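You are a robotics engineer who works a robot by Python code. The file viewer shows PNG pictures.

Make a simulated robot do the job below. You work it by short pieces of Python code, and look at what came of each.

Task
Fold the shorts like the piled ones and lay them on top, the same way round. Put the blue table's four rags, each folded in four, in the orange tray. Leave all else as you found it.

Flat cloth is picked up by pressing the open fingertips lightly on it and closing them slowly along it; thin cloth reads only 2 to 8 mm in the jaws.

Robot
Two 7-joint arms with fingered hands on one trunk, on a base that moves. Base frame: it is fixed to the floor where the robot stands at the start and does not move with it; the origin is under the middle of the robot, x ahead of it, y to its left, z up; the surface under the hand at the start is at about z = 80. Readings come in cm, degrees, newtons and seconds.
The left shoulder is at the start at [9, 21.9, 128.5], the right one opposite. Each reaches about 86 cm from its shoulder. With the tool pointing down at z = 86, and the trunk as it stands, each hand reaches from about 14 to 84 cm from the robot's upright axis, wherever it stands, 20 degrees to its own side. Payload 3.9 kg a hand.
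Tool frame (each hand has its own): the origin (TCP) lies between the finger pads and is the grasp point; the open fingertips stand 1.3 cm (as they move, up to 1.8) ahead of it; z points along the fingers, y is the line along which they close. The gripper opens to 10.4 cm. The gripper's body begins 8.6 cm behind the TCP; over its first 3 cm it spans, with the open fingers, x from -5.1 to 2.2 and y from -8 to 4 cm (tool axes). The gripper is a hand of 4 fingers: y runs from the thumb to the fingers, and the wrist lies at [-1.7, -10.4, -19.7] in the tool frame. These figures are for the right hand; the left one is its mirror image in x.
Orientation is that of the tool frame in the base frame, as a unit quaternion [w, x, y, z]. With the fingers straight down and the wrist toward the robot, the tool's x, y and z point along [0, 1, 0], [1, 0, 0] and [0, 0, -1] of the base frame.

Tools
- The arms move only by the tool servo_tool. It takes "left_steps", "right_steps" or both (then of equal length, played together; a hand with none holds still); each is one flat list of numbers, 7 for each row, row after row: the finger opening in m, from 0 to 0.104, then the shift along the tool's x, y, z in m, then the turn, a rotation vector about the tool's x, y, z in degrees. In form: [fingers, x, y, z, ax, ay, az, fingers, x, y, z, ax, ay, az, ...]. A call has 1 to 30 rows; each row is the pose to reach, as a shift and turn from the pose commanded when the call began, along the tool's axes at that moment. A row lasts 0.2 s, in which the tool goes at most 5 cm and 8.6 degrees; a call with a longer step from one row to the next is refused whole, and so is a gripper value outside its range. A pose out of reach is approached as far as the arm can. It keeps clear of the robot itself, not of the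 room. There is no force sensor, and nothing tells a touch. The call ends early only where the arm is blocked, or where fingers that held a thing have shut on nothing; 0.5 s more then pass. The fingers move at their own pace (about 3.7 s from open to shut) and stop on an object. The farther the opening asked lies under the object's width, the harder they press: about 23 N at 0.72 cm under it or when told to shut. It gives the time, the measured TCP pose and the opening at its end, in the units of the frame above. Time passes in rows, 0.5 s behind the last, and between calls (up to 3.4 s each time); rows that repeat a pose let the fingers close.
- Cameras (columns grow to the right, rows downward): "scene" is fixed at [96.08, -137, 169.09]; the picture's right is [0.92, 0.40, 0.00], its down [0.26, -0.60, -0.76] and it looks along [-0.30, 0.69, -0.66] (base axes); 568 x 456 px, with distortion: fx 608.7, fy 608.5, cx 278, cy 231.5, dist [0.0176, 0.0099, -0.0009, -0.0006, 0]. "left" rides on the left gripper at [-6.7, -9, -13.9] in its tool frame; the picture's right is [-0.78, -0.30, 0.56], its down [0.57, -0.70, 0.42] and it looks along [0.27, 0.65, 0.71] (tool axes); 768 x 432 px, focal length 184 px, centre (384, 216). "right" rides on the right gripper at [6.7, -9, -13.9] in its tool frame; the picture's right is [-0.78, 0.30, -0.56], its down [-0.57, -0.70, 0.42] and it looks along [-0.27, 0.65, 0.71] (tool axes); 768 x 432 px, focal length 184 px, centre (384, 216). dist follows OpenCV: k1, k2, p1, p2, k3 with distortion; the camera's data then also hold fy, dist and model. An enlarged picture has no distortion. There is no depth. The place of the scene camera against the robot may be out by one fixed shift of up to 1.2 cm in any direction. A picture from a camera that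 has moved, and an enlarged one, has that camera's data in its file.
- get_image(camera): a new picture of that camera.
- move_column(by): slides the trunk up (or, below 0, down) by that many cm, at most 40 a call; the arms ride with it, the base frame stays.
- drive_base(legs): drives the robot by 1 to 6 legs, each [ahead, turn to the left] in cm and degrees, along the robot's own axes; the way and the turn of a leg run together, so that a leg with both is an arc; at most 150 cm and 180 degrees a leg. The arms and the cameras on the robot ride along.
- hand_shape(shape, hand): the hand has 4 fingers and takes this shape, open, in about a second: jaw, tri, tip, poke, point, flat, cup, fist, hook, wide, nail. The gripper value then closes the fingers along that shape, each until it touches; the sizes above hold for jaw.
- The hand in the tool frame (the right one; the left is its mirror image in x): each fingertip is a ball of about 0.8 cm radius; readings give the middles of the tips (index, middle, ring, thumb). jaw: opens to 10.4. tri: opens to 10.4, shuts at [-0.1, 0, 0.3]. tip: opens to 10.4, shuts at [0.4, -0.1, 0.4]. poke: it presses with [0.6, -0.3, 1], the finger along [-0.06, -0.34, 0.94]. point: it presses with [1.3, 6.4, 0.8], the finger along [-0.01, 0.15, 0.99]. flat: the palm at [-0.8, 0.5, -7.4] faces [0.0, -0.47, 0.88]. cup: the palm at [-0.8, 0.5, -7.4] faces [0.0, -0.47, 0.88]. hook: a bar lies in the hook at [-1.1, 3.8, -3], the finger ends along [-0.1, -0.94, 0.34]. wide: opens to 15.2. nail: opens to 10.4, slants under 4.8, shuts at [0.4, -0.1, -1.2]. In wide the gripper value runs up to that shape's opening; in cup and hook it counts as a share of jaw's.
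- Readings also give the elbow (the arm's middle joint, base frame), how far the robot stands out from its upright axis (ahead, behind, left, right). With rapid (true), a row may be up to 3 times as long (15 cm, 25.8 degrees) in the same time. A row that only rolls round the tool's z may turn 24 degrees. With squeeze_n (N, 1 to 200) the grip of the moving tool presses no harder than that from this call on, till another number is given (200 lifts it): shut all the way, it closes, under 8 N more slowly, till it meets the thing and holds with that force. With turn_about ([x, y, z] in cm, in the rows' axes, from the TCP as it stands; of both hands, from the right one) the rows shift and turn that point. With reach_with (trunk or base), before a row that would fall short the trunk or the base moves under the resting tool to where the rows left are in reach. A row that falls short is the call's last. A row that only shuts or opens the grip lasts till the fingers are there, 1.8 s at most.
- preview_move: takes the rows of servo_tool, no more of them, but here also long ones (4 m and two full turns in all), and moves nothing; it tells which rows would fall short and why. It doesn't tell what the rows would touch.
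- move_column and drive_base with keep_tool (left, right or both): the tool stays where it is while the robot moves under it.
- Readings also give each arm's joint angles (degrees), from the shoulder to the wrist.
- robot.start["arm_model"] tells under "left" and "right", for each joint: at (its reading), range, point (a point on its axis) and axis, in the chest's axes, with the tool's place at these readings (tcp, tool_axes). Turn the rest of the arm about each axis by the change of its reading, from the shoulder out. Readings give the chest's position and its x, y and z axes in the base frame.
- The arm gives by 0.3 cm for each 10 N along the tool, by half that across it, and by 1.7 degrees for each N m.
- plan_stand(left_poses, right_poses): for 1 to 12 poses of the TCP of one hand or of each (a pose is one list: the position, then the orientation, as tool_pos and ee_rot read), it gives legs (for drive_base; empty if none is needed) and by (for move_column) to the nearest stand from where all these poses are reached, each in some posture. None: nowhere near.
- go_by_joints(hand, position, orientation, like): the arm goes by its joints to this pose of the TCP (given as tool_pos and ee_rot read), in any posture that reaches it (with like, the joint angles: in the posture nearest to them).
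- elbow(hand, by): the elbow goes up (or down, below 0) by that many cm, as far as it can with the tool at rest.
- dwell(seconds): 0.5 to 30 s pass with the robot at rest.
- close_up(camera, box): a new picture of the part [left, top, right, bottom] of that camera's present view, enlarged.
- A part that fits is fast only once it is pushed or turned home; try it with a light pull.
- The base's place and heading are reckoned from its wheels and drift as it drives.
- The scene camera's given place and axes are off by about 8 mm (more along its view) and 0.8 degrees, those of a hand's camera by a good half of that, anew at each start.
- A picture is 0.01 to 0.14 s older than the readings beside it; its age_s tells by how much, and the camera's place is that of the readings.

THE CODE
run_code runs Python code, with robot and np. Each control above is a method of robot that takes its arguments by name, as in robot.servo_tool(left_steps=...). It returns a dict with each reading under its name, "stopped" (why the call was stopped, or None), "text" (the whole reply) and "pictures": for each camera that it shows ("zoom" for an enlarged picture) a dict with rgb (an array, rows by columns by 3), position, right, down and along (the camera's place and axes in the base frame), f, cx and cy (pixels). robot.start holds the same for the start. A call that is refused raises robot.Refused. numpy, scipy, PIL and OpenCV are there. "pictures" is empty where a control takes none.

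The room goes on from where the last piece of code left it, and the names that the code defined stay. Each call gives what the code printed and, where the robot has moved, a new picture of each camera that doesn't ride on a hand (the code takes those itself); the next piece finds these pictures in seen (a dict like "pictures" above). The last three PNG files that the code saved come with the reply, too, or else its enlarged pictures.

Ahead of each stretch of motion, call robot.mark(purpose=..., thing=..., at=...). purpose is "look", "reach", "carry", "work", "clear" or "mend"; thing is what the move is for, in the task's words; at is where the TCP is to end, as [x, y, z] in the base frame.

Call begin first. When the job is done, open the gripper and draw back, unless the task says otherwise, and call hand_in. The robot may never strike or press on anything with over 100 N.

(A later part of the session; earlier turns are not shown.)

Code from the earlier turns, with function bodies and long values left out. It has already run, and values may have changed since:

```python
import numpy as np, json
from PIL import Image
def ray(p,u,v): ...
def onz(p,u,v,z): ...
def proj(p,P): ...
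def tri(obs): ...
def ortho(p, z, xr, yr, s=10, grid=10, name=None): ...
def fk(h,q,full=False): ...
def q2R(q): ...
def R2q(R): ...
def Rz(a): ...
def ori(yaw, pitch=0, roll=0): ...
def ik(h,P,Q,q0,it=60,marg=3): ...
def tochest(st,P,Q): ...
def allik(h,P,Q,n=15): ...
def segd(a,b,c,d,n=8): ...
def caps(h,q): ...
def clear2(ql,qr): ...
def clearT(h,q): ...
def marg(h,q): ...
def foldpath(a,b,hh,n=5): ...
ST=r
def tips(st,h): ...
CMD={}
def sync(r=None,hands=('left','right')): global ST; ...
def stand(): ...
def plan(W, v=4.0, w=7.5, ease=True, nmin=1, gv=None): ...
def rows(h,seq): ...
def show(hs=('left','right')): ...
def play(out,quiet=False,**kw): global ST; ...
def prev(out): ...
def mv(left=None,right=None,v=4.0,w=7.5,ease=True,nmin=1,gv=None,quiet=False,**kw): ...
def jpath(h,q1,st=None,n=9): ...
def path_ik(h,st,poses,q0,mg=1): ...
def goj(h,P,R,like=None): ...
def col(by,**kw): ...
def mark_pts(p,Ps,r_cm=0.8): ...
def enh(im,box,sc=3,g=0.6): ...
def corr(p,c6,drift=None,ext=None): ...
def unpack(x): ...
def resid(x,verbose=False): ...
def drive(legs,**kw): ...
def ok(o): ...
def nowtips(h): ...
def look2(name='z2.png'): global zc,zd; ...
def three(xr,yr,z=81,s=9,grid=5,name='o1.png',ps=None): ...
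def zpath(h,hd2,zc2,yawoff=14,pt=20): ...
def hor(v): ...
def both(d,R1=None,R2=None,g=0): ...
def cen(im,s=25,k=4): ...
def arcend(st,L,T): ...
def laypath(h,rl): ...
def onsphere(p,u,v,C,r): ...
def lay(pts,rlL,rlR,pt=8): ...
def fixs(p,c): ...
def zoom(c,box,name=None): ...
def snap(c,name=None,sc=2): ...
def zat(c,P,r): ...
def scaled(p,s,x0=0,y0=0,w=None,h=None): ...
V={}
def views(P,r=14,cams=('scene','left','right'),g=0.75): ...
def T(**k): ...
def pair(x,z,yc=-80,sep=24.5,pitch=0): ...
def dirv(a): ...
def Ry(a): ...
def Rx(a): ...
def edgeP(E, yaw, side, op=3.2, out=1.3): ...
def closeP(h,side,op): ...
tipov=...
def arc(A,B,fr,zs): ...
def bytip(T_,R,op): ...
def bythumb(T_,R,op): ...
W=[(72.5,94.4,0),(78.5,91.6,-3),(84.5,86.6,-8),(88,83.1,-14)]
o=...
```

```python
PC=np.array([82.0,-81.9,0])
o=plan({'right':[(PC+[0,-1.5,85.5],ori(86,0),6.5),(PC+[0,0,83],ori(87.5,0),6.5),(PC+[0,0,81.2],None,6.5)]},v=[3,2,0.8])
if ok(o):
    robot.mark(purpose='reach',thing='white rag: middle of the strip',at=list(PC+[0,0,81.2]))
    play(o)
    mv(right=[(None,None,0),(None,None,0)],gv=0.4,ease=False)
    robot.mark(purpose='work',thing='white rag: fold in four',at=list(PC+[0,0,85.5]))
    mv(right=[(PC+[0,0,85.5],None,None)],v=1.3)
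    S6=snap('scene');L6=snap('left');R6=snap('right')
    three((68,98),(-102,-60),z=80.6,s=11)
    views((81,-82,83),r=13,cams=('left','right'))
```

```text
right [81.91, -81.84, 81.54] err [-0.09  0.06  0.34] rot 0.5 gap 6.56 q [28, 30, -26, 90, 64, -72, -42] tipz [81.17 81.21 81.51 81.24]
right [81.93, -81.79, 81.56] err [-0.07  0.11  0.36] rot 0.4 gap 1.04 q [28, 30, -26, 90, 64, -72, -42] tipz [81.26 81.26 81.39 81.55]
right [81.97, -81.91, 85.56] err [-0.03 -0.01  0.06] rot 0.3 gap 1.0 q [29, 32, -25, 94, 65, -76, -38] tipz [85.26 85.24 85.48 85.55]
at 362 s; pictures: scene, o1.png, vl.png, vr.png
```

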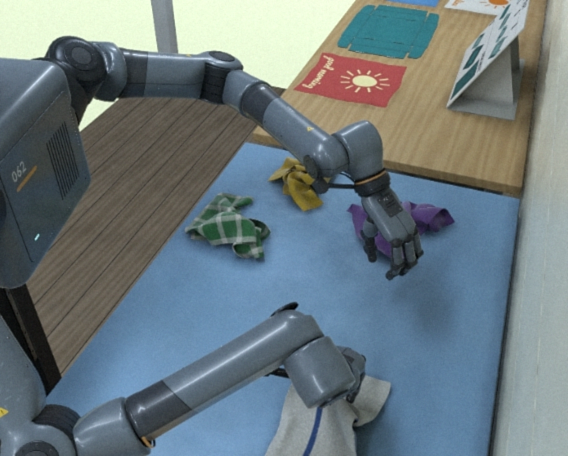

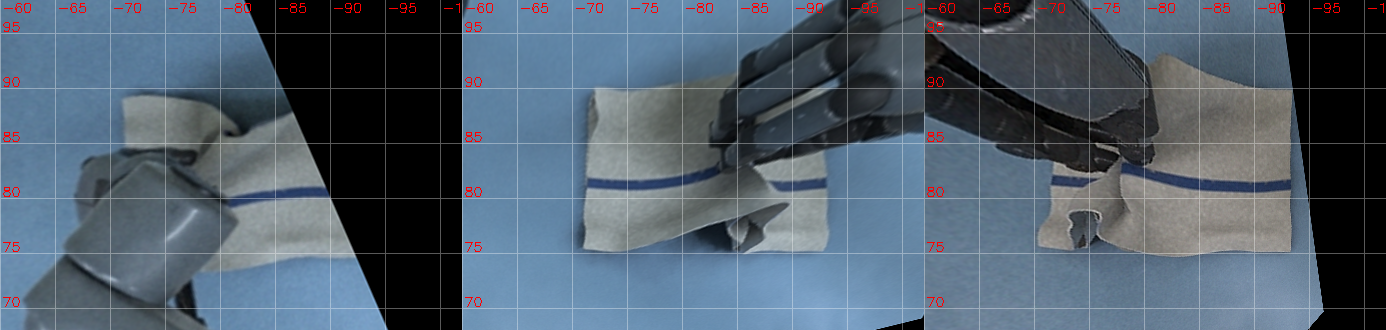

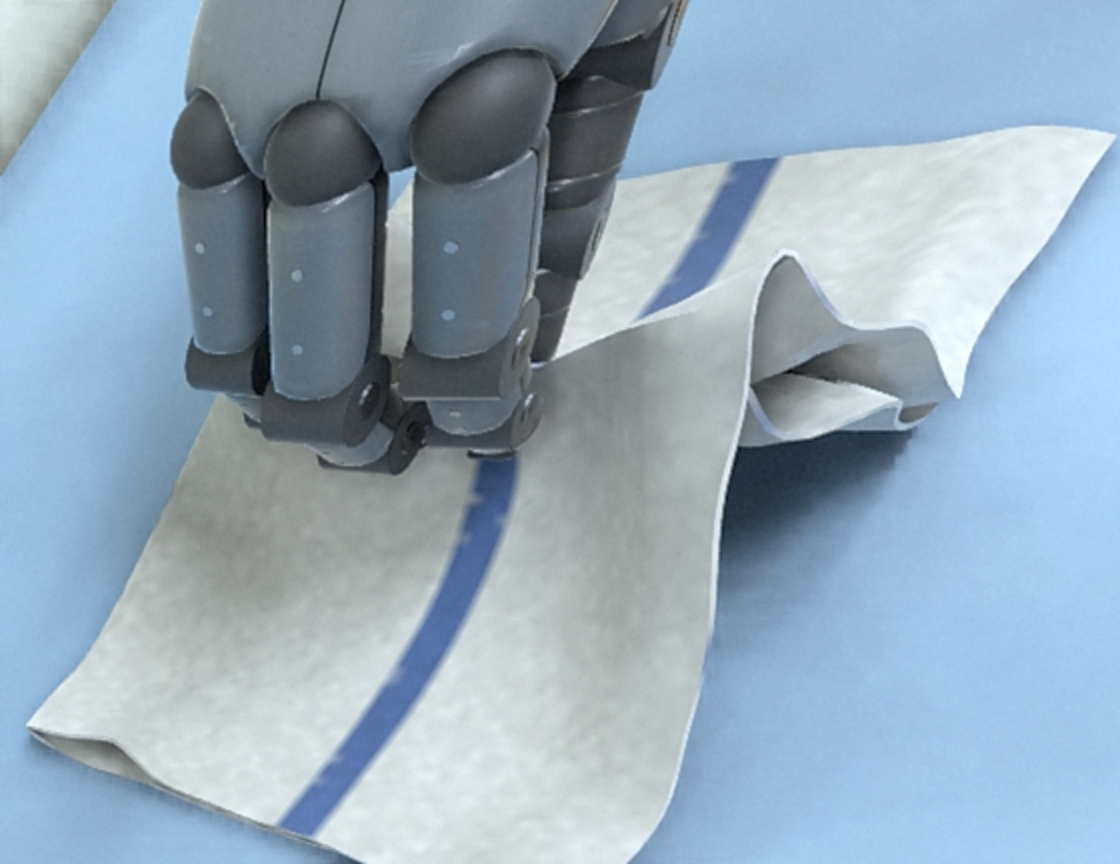

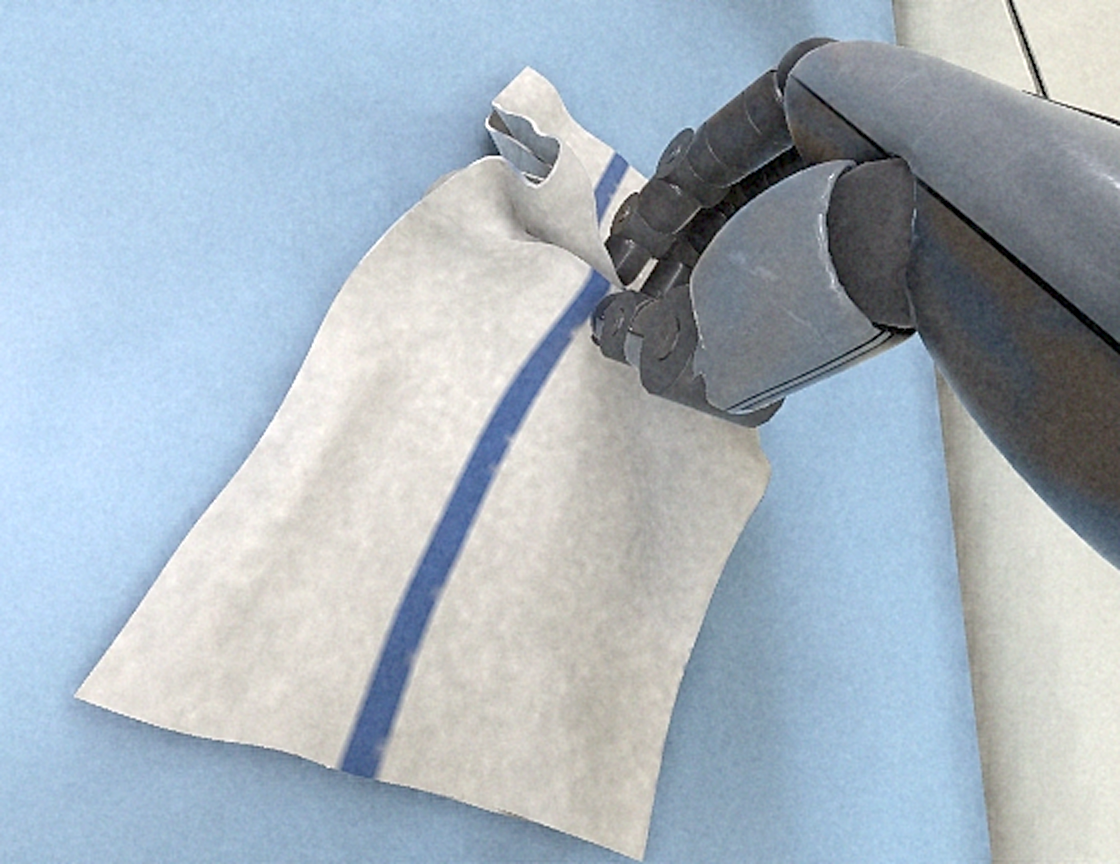

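```python
robot.mark(purpose='carry',thing='white rag to the orange tray',at=[86,-145,84])
o=plan({'right':[(PC+[0,0,95],None,None),(PC+[0.5,-2,100],ori(80,0),None),((84,-90,103),ori(55,4),None)]},v=[2.5,2.5,3])
if ok(o):
    play(o)
    views((84,-90,96),r=13)
```

```text
right [83.9, -89.93, 103.04] err [-0.1   0.07  0.04] rot 0.1 gap 0.8 q [27, 41, -7, 116, 58, -86, -2] tipz [102.75 102.66 103.01 102.96]
at 366 s; pictures: scene, vs.png, vl.png, vr.png
```

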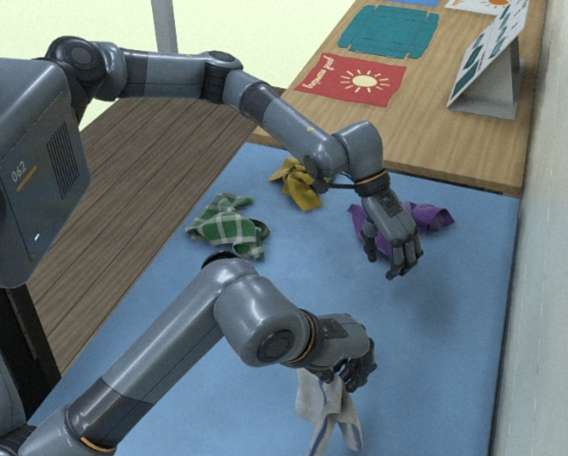

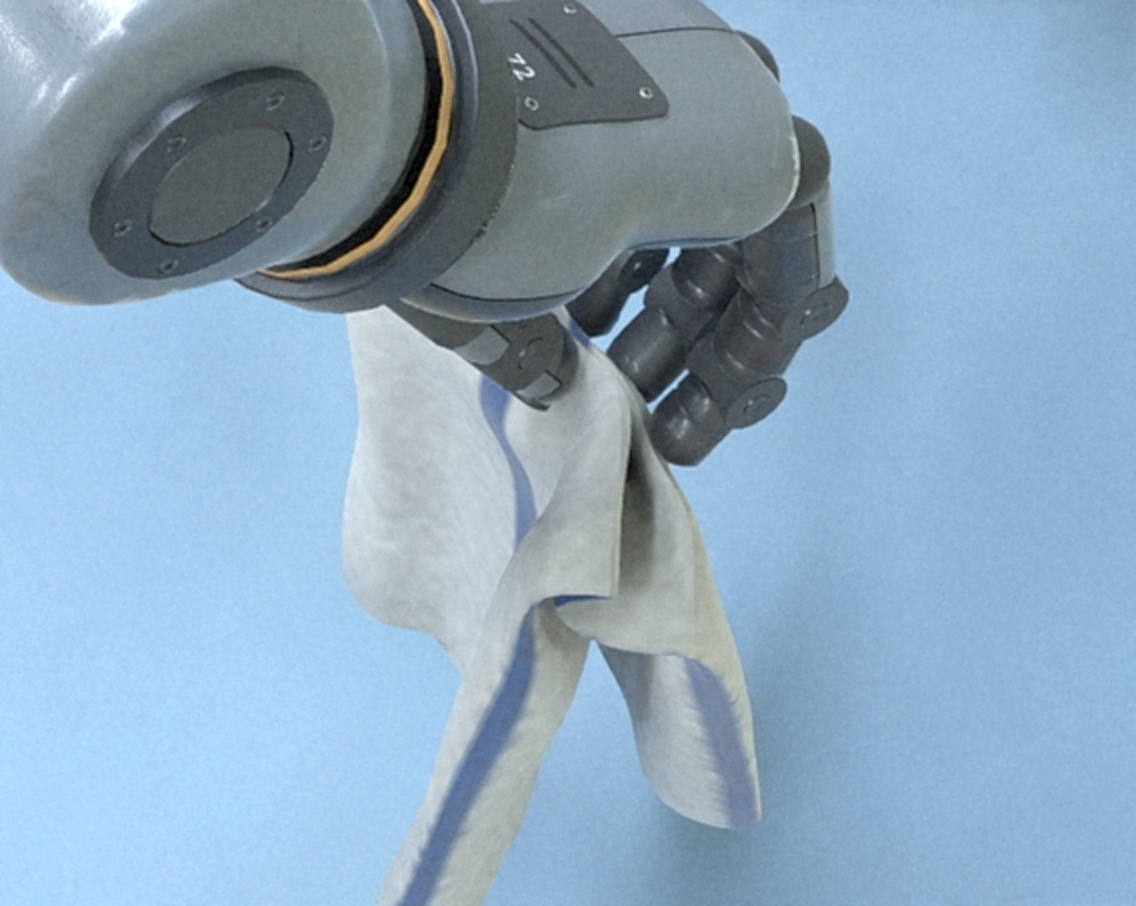

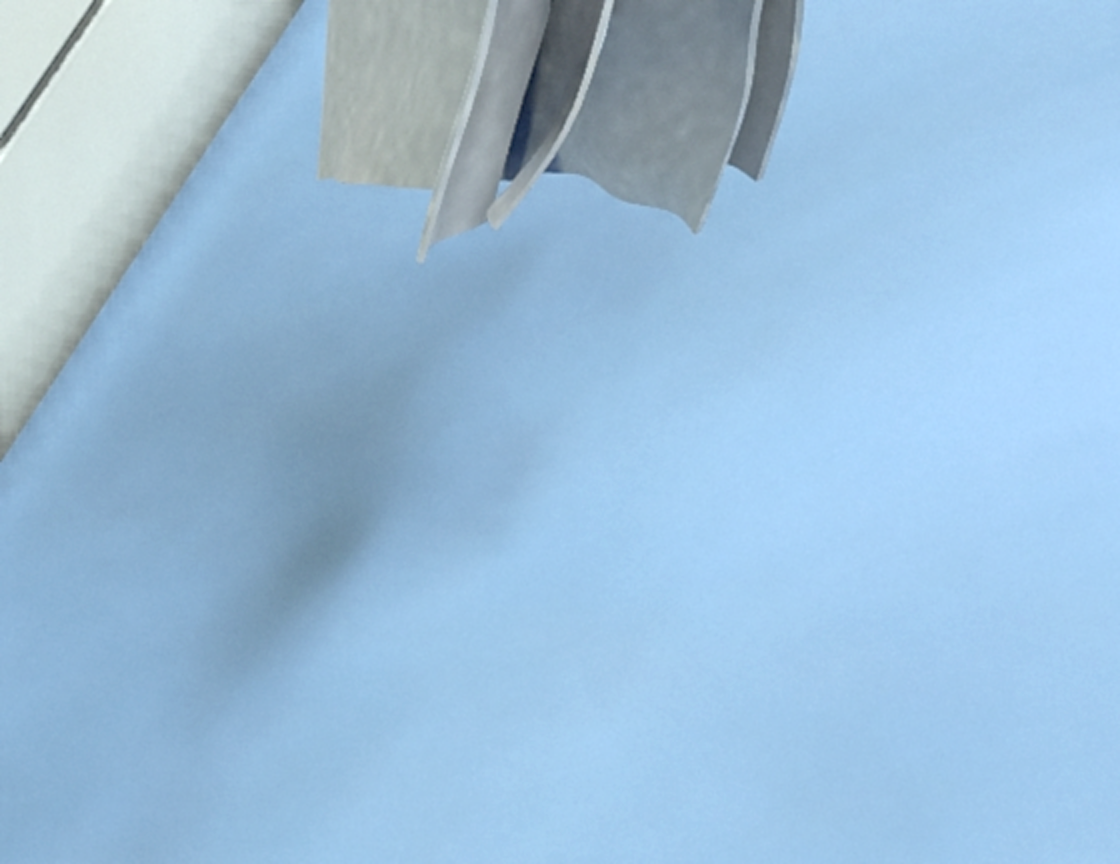

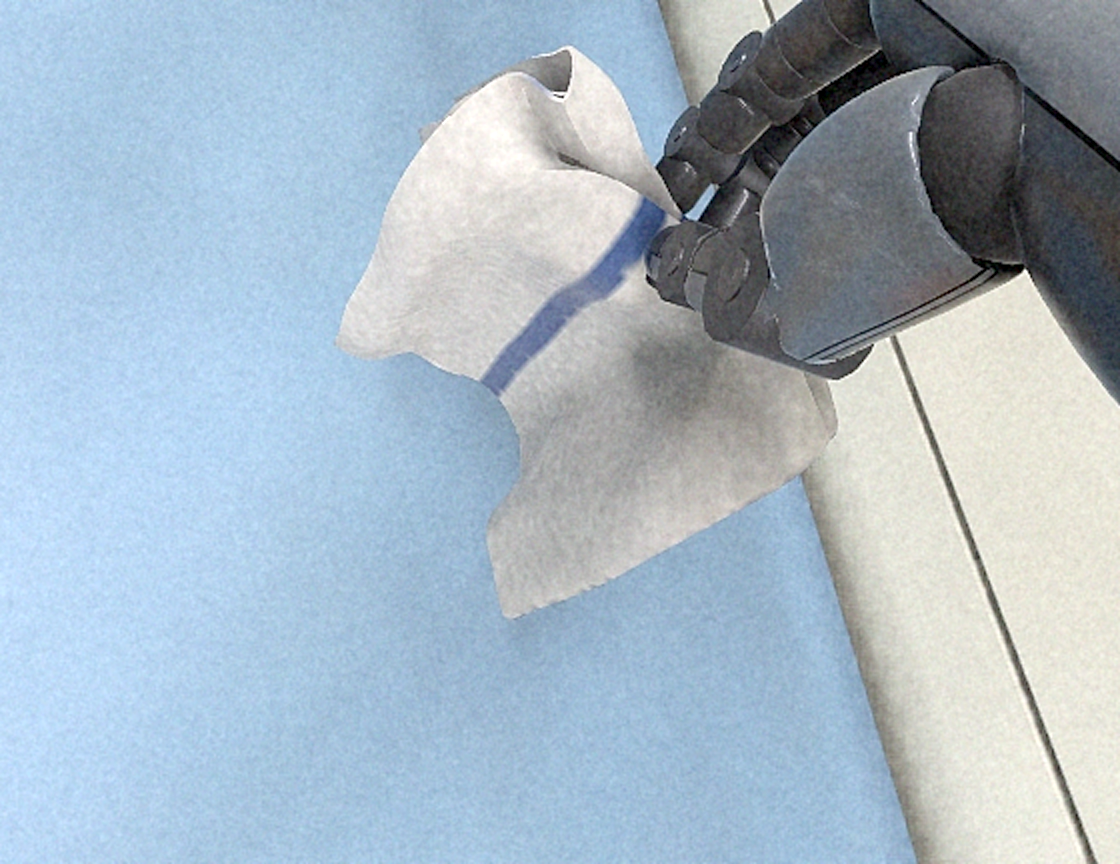

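```python
C=np.array(ST['right_tool_pos']);R=CMD['right'][1]
for c,u,v in [('r',505,617),('r',337,345),('s',760,820),('l',422,260),('l',697,232),('l',760,180),('l',322,177)]:
    X=onsphere(V[c],u,v,C,14.8); print(c,(R.T@(X-C)).round(1))
print(T(s=(760,820),l=(322,177))-C, R.T@(T(l=(760,180),r=(337,345))-C))
st=stand();qr=np.array(ST['right_joint angles'])
for P,o_ in [((94.5,-142,83.5),(0,6,-5)),((94.5,-142,83.5),(0,10,-5)),((94.5,-147,83.5),(0,12,-8)),((72,-140,96),(0,0,0)),((88.5,-147.5,83.5),(-90,0,0)),((82,-82,81.5),(-90,0,0))]:
    q,e=ik('right',*tochest(st,P,ori(*o_)),qr,it=150,marg=1); print(P,o_,q.round(),round(e,1))
R6=snap('right','r.png')
```

```text
r [-4.2 -7.8 11.9]
r [ 5.  -2.7 13.7]
s [-4.7  1.9 13.9]
l [-0.   1.7 14.7]
l [ 8.5  1.1 12.3]
l [ 7.6 -0.7 12.7]
l [-5.6  1.7 13.6]
[ 89.6 -90.5  89.8] [0.17 0.17]
[ 78.8 -88.4  88.5] [0.21 0.21]
[  5.66108054  -0.60899455 -13.2244411 ] [ 5.0849598  -2.72683569 14.40419025]
(94.5, -142, 83.5) (0, 6, -5) [ 20.  52.  14.  48.  52. -48. -24.] 0.0
(94.5, -142, 83.5) (0, 10, -5) [ 17.  50.  17.  52.  52. -45. -24.] 0.0
(94.5, -147, 83.5) (0, 12, -8) [ 25.  54.  17.  36.  59. -40. -40.] 0.0
(72, -140, 96) (0, 0, 0) [-23.  43.  50. 110.  58. -81.  -9.] 0.0
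(88.5, -147.5, 83.5) (-90, 0, 0) [ 34.  47.   9.  30.  -2. -71.  80.] 0.0
(82, -82, 81.5) (-90, 0, 0) [  42.  -17.   -2.   49.  -37. -112.  124.] 0.0
at 366 s; pictures: r.png
```

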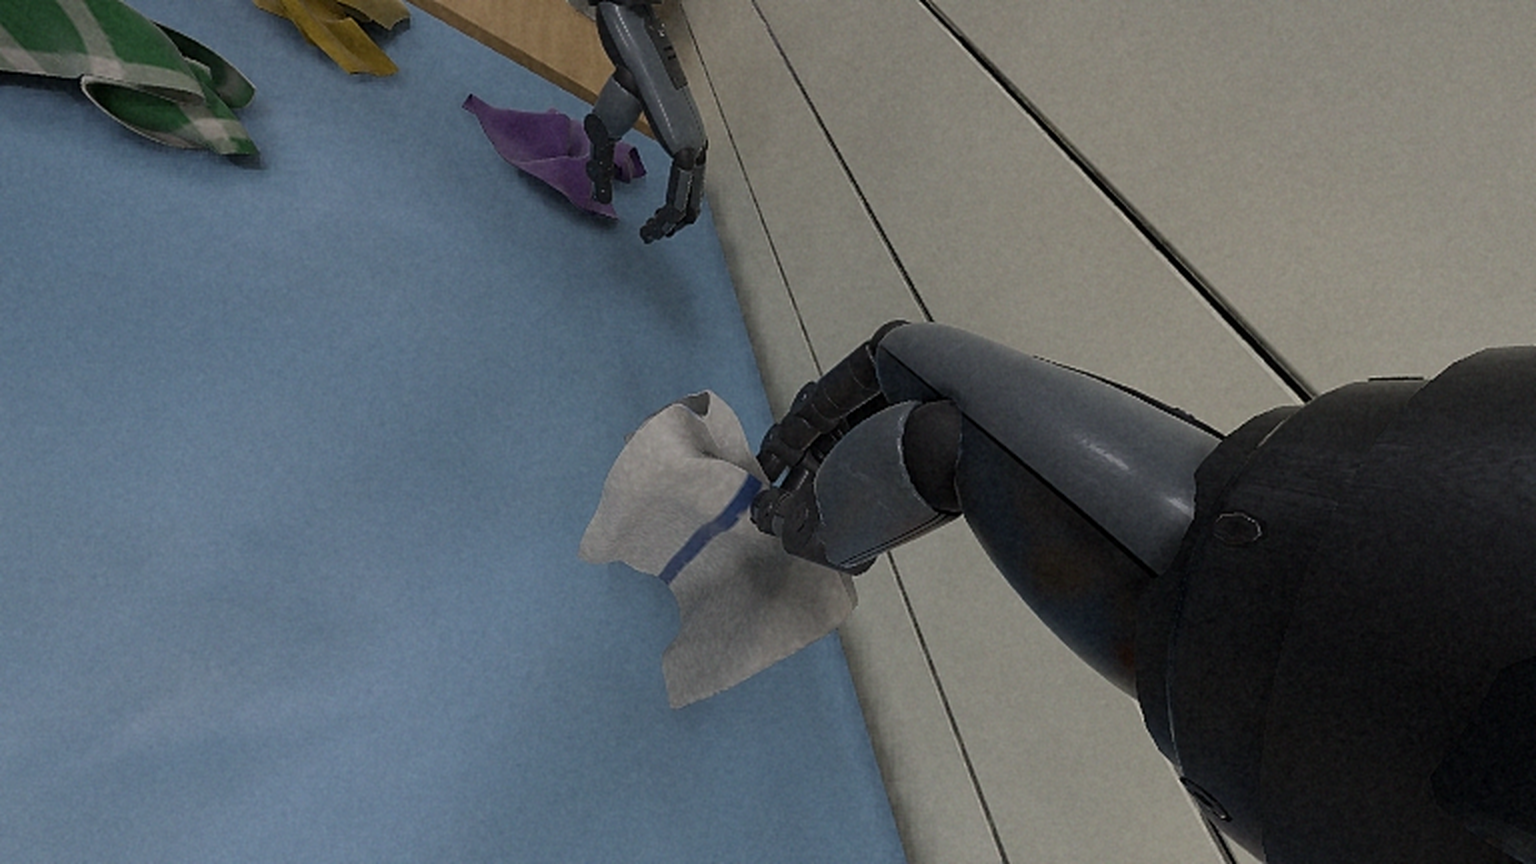

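```python
o=plan({'right':[((78,-112,103),ori(20,2),None),((74,-128,101),ori(2,0),None),((73.5,-142,99.5),ori(2,0),None)]},v=[4,3.5,3])
if ok(o):
    play(o)
    R6=snap('right','r.png')
    Image.fromarray(ortho(R6,87,(70,108),(-165,-125),s=18,grid=5)).save('o1.png')
```

```text
right [73.34, -141.91, 99.55] err [-0.16  0.09  0.05] rot 0.2 gap 0.36 q [-15, 46, 53, 104, 58, -88, -14] tipz [99.11 99.09 99.46 99.37]
at 370 s; pictures: scene, r.png, o1.png
```

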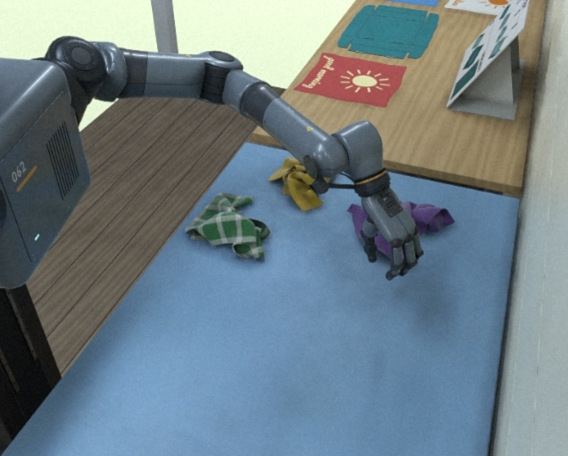

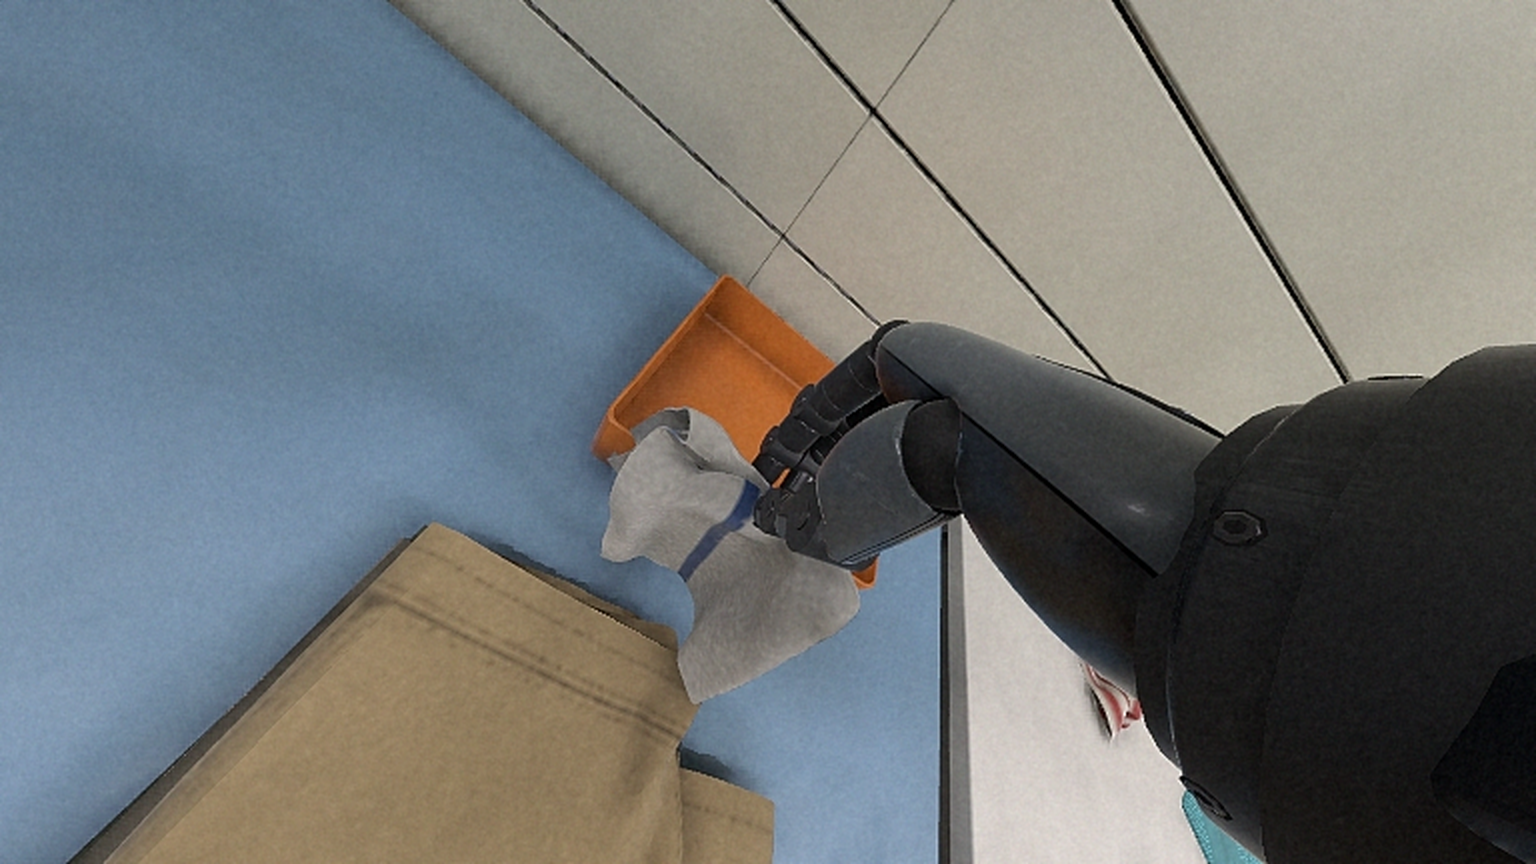

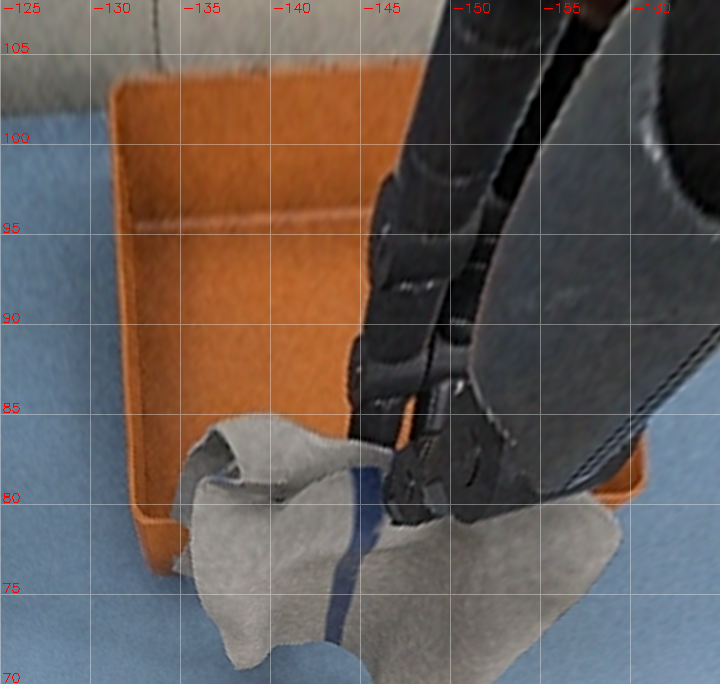

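```python
W=[(76.5,97.3,0),(80.5,94.3,0),(85,91,0),(88,88.5,2)]
o=plan({'right':[((x,-142.3,z),ori(2,p,-p*0.6),None) for x,z,p in W]},v=2)
if ok(o):
    play(o)
    views((84,-142,86),r=14,cams=('right',))
    z=zat('left',(84,-142,88),18); Image.fromarray(z['rgb']).save('vl.png')
```

```text
right [87.81, -142.23, 88.61] err [-0.19  0.07  0.11] rot 0.3 gap 0.36 q [7, 50, 30, 69, 51, -66, -21] tipz [88.19 88.22 88.61 88.42]
at 374 s; pictures: scene, vr.png, vl.png
```

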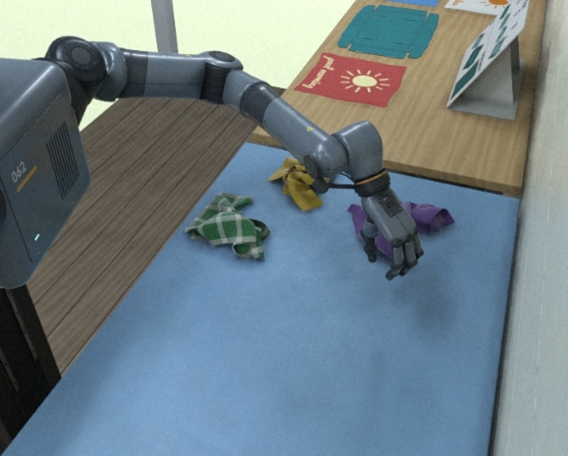

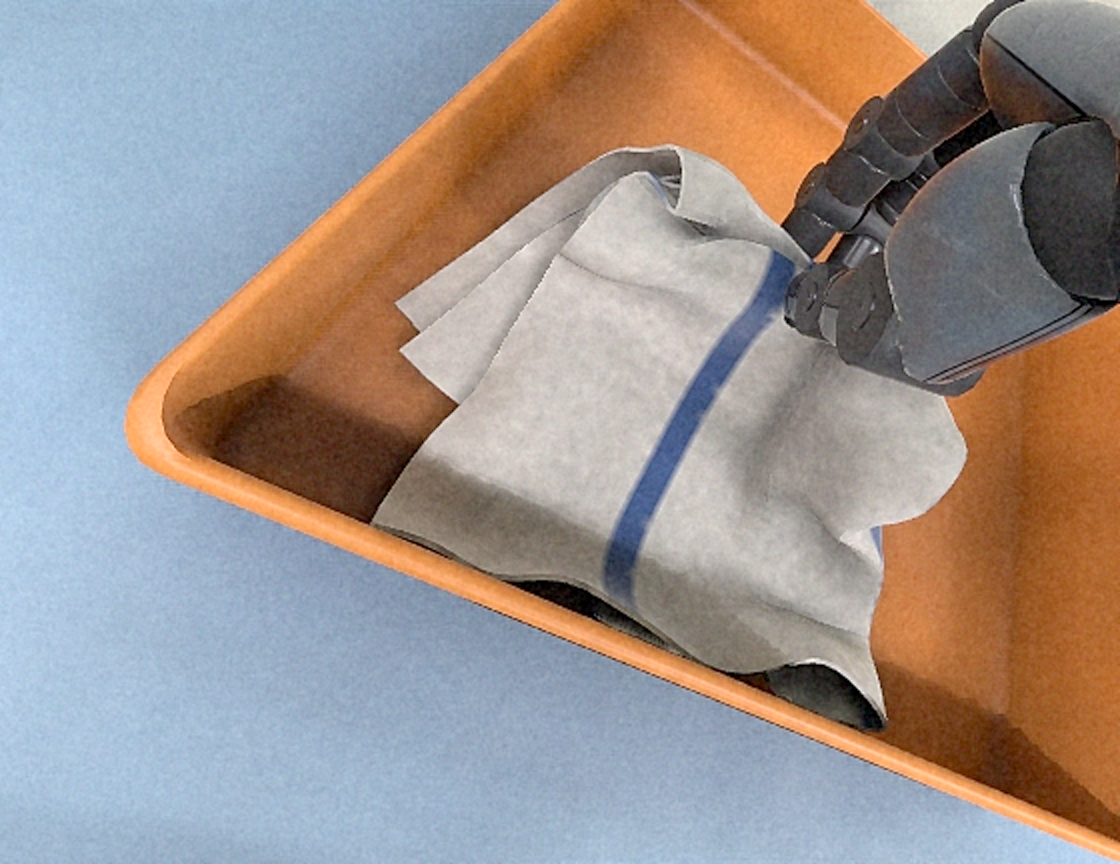

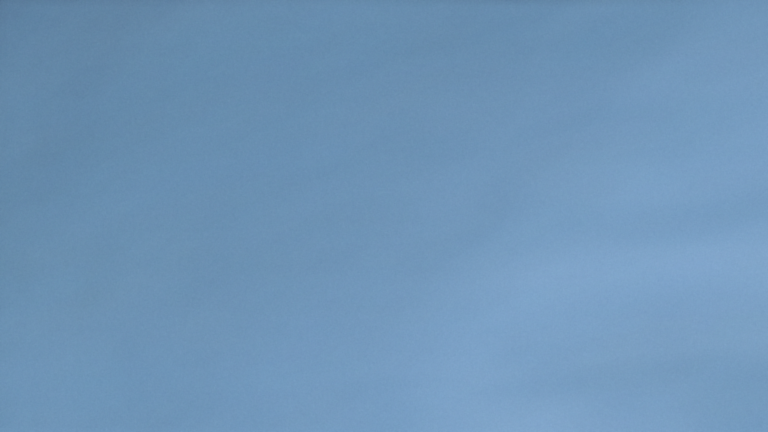

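```python
W=[(92.5,86.3,5),(96.3,83.8,8)]
o=plan({'right':[((x,-142.3,z),ori(2,p,-p*0.6),None) for x,z,p in W]},v=1.6)
if ok(o):
    play(o)
    views((90,-142,82),r=13,cams=('right',))
    R6=snap('right');Image.fromarray(ortho(R6,81.2,(76,106),(-162,-128),s=22,grid=5)).save('o1.png')
```

```text
right [96.16, -142.25, 83.9] err [-0.14  0.05  0.1 ] rot 0.3 gap 0.36 q [28, 51, 19, 38, 51, -47, -34] tipz [83.55 83.71 84.16 83.66]
at 376 s; pictures: scene, vr.png, o1.png
```

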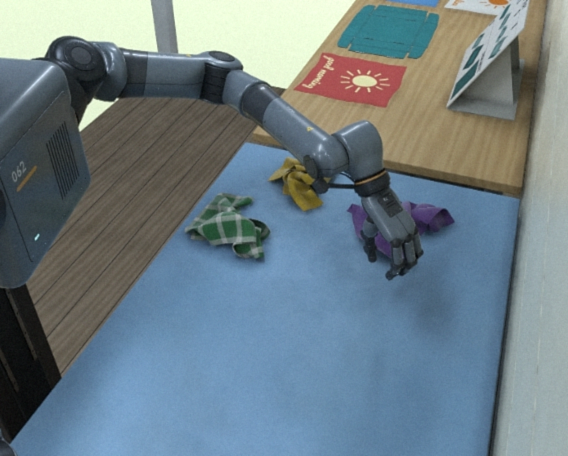

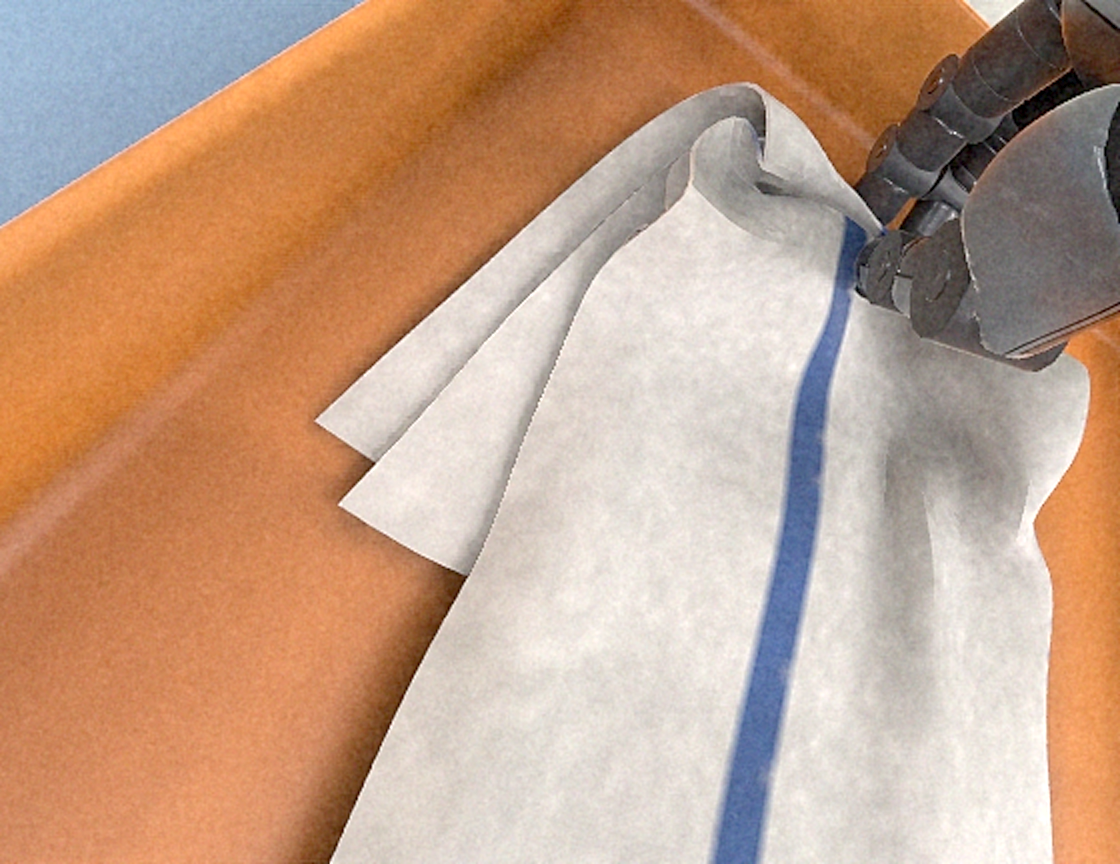

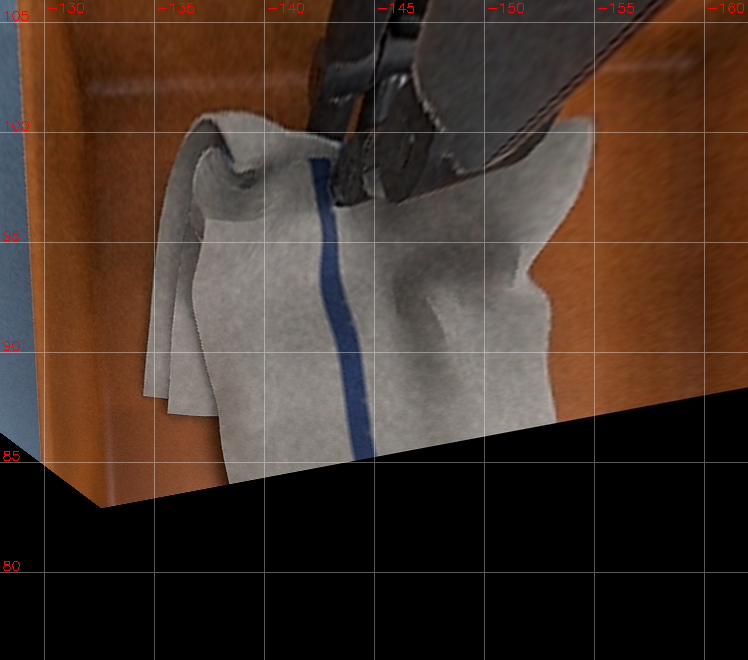

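```python
robot.mark(purpose='clear',thing='white rag',at=[88,-141,95])
o=plan({'right':[((96.5,-142.3,83.8),None,2.4),((97.2,-142.3,85.5),ori(2,11,-6),3.0),((95,-142,90),ori(2,10,-5),3.0),((86,-141,95),ori(2,2,0),3.2)]},v=[1.2,1.3,2,3],gv=0.6)
if ok(o):
    play(o)
    views((90,-143,82),r=13,cams=('right',))
    R6=snap('right');Image.fromarray(ortho(R6,81.4,(76,106),(-162,-128),s=22,grid=5)).save('o1.png')
```

```text
right [85.88, -140.97, 95.05] err [-0.12  0.03  0.05] rot 0.3 gap 3.28 q [3, 52, 35, 81, 52, -75, -15] tipz [94.85 94.68 95.13 94.68]
at 380 s; pictures: scene, vr.png, o1.png
```

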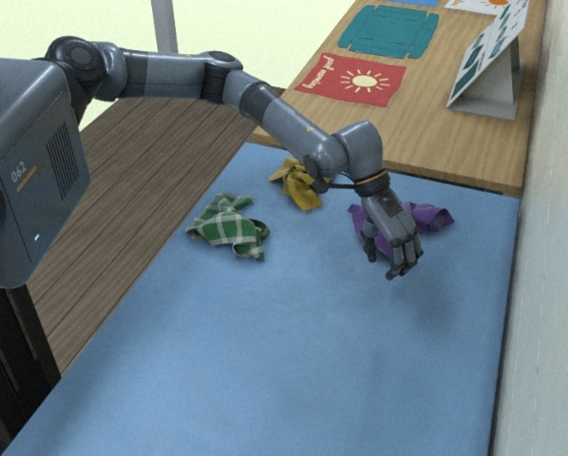

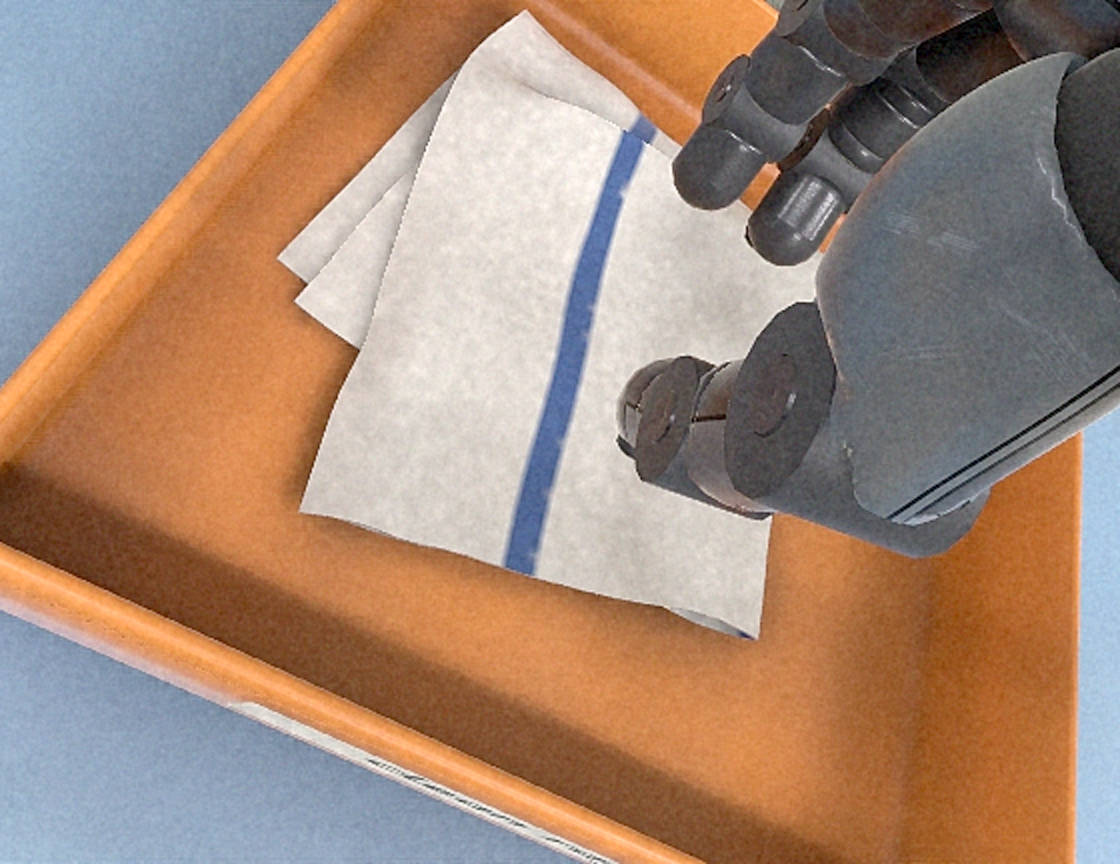

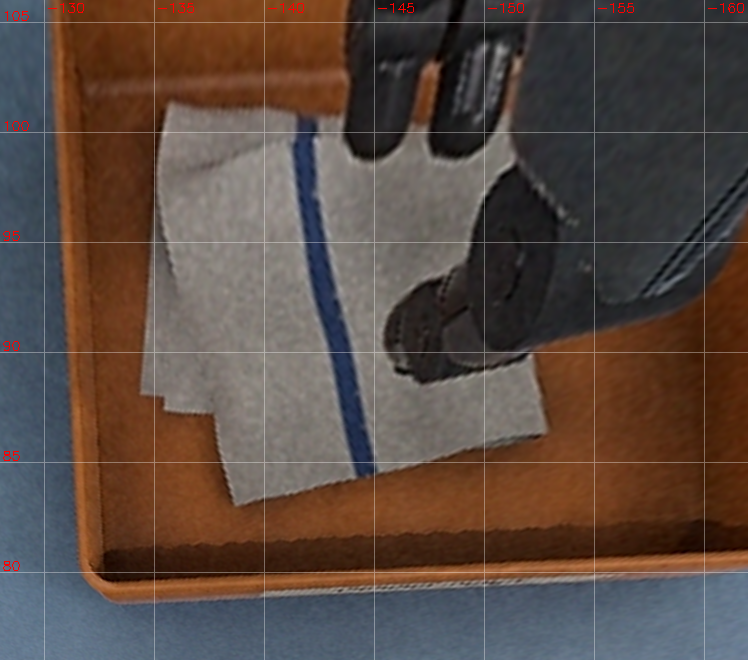

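```python
PT=np.array([86.5,-142.2,0])
o=plan({'right':[(PT+[0.3,0,89],ori(-38,4),4.6),(PT+[0,0,84.5],ori(-45,5),4.6)]},v=2.5)
if ok(o):
    robot.mark(purpose='mend',thing='white rag: straighten the top half',at=list(PT+[0,0,82]))
    play(o)
    R6=snap('right','r.png')
    Image.fromarray(tipov('right',R6,PT,81.2,r=10)).save('o1.png')
```

```text
right [86.45, -142.16, 84.59] err [-0.05  0.04  0.09] rot 0.3 gap 4.52 q [5, 36, 25, 77, 5, -64, 38] tipz [84.56 84.4  84.91 84.05]
at 382 s; pictures: scene, r.png, o1.png
```

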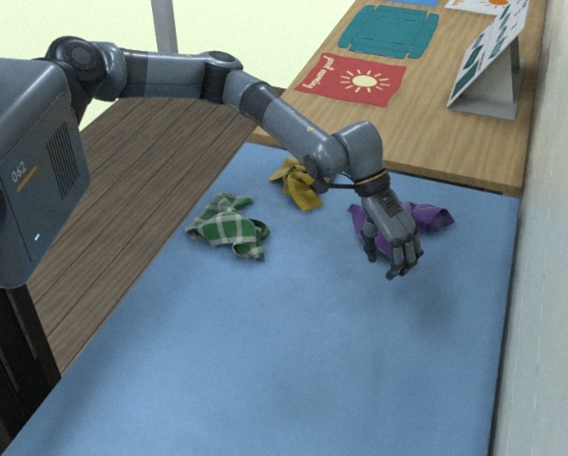

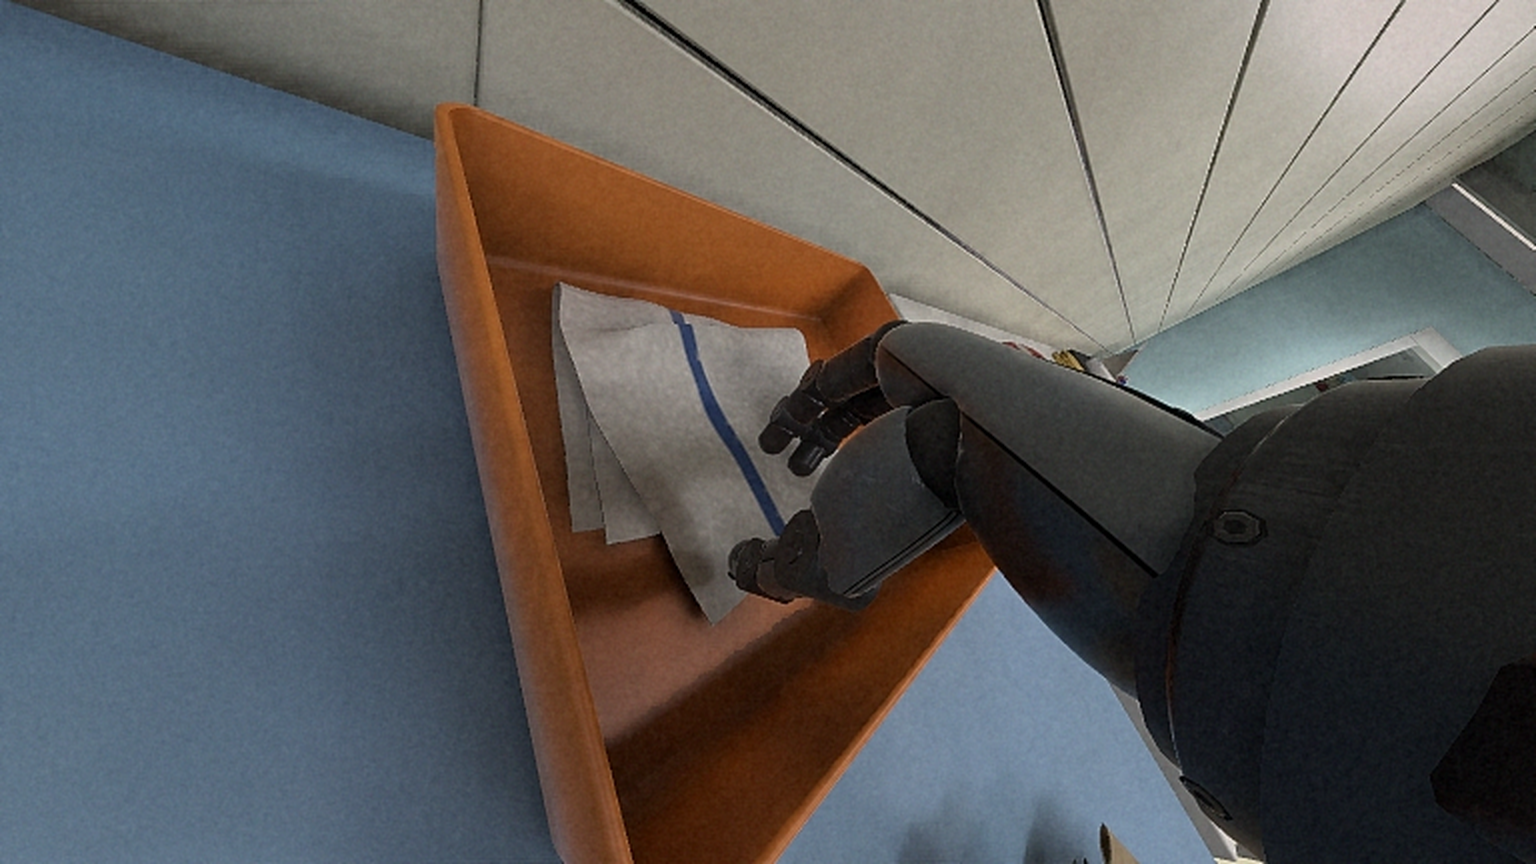

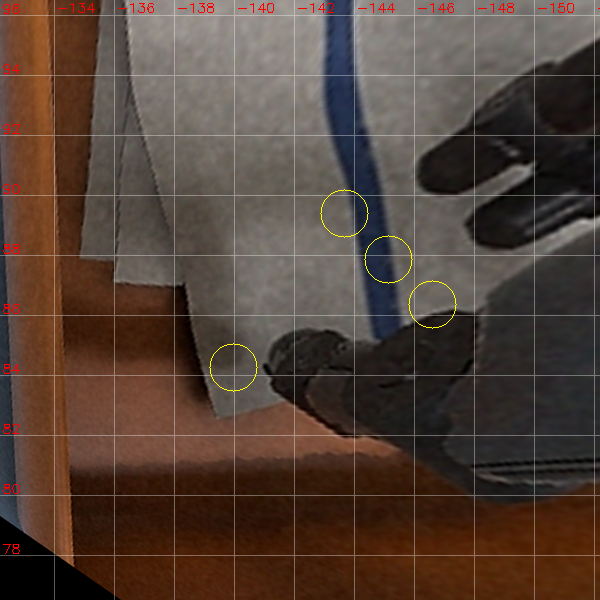

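```python
PT=np.array([86.7,-142.9,0])
mv(right=[(PT+[0,0,82.1],None,None)],v=0.8)
e=ST['right_tool_pos'][2]-82.1
z=82.1
if e<0.25:
    z=81.75; mv(right=[(PT+[0,0,z],None,None)],v=0.5)
mv(right=closeP('right',-1,4.6),v=0.25,gv=0.35,ease=False)
Rc=CMD['right'][0].copy()
mv(right=[(Rc+[0,0,2],None,None)],v=1)
views((88,-141,82),r=10,cams=('right',))
```

```text
right [86.62, -142.75, 82.9] err [-0.08  0.15  0.8 ] rot 0.1 gap 4.64 q [6, 36, 25, 73, 5, -60, 38] tipz [82.86 82.7  83.21 82.31]
right [88.11, -144.28, 82.64] err [-0.07  0.1   0.54] rot 0.4 gap 1.12 q [10, 39, 24, 66, 6, -57, 37] tipz [82.48 82.49 82.73 82.65]
right [88.07, -144.29, 84.13] err [-0.11  0.09  0.03] rot 0.3 gap 0.88 q [9, 39, 25, 68, 7, -60, 36] tipz [83.96 83.98 84.22 84.11]
at 388 s; pictures: scene, vr.png
```

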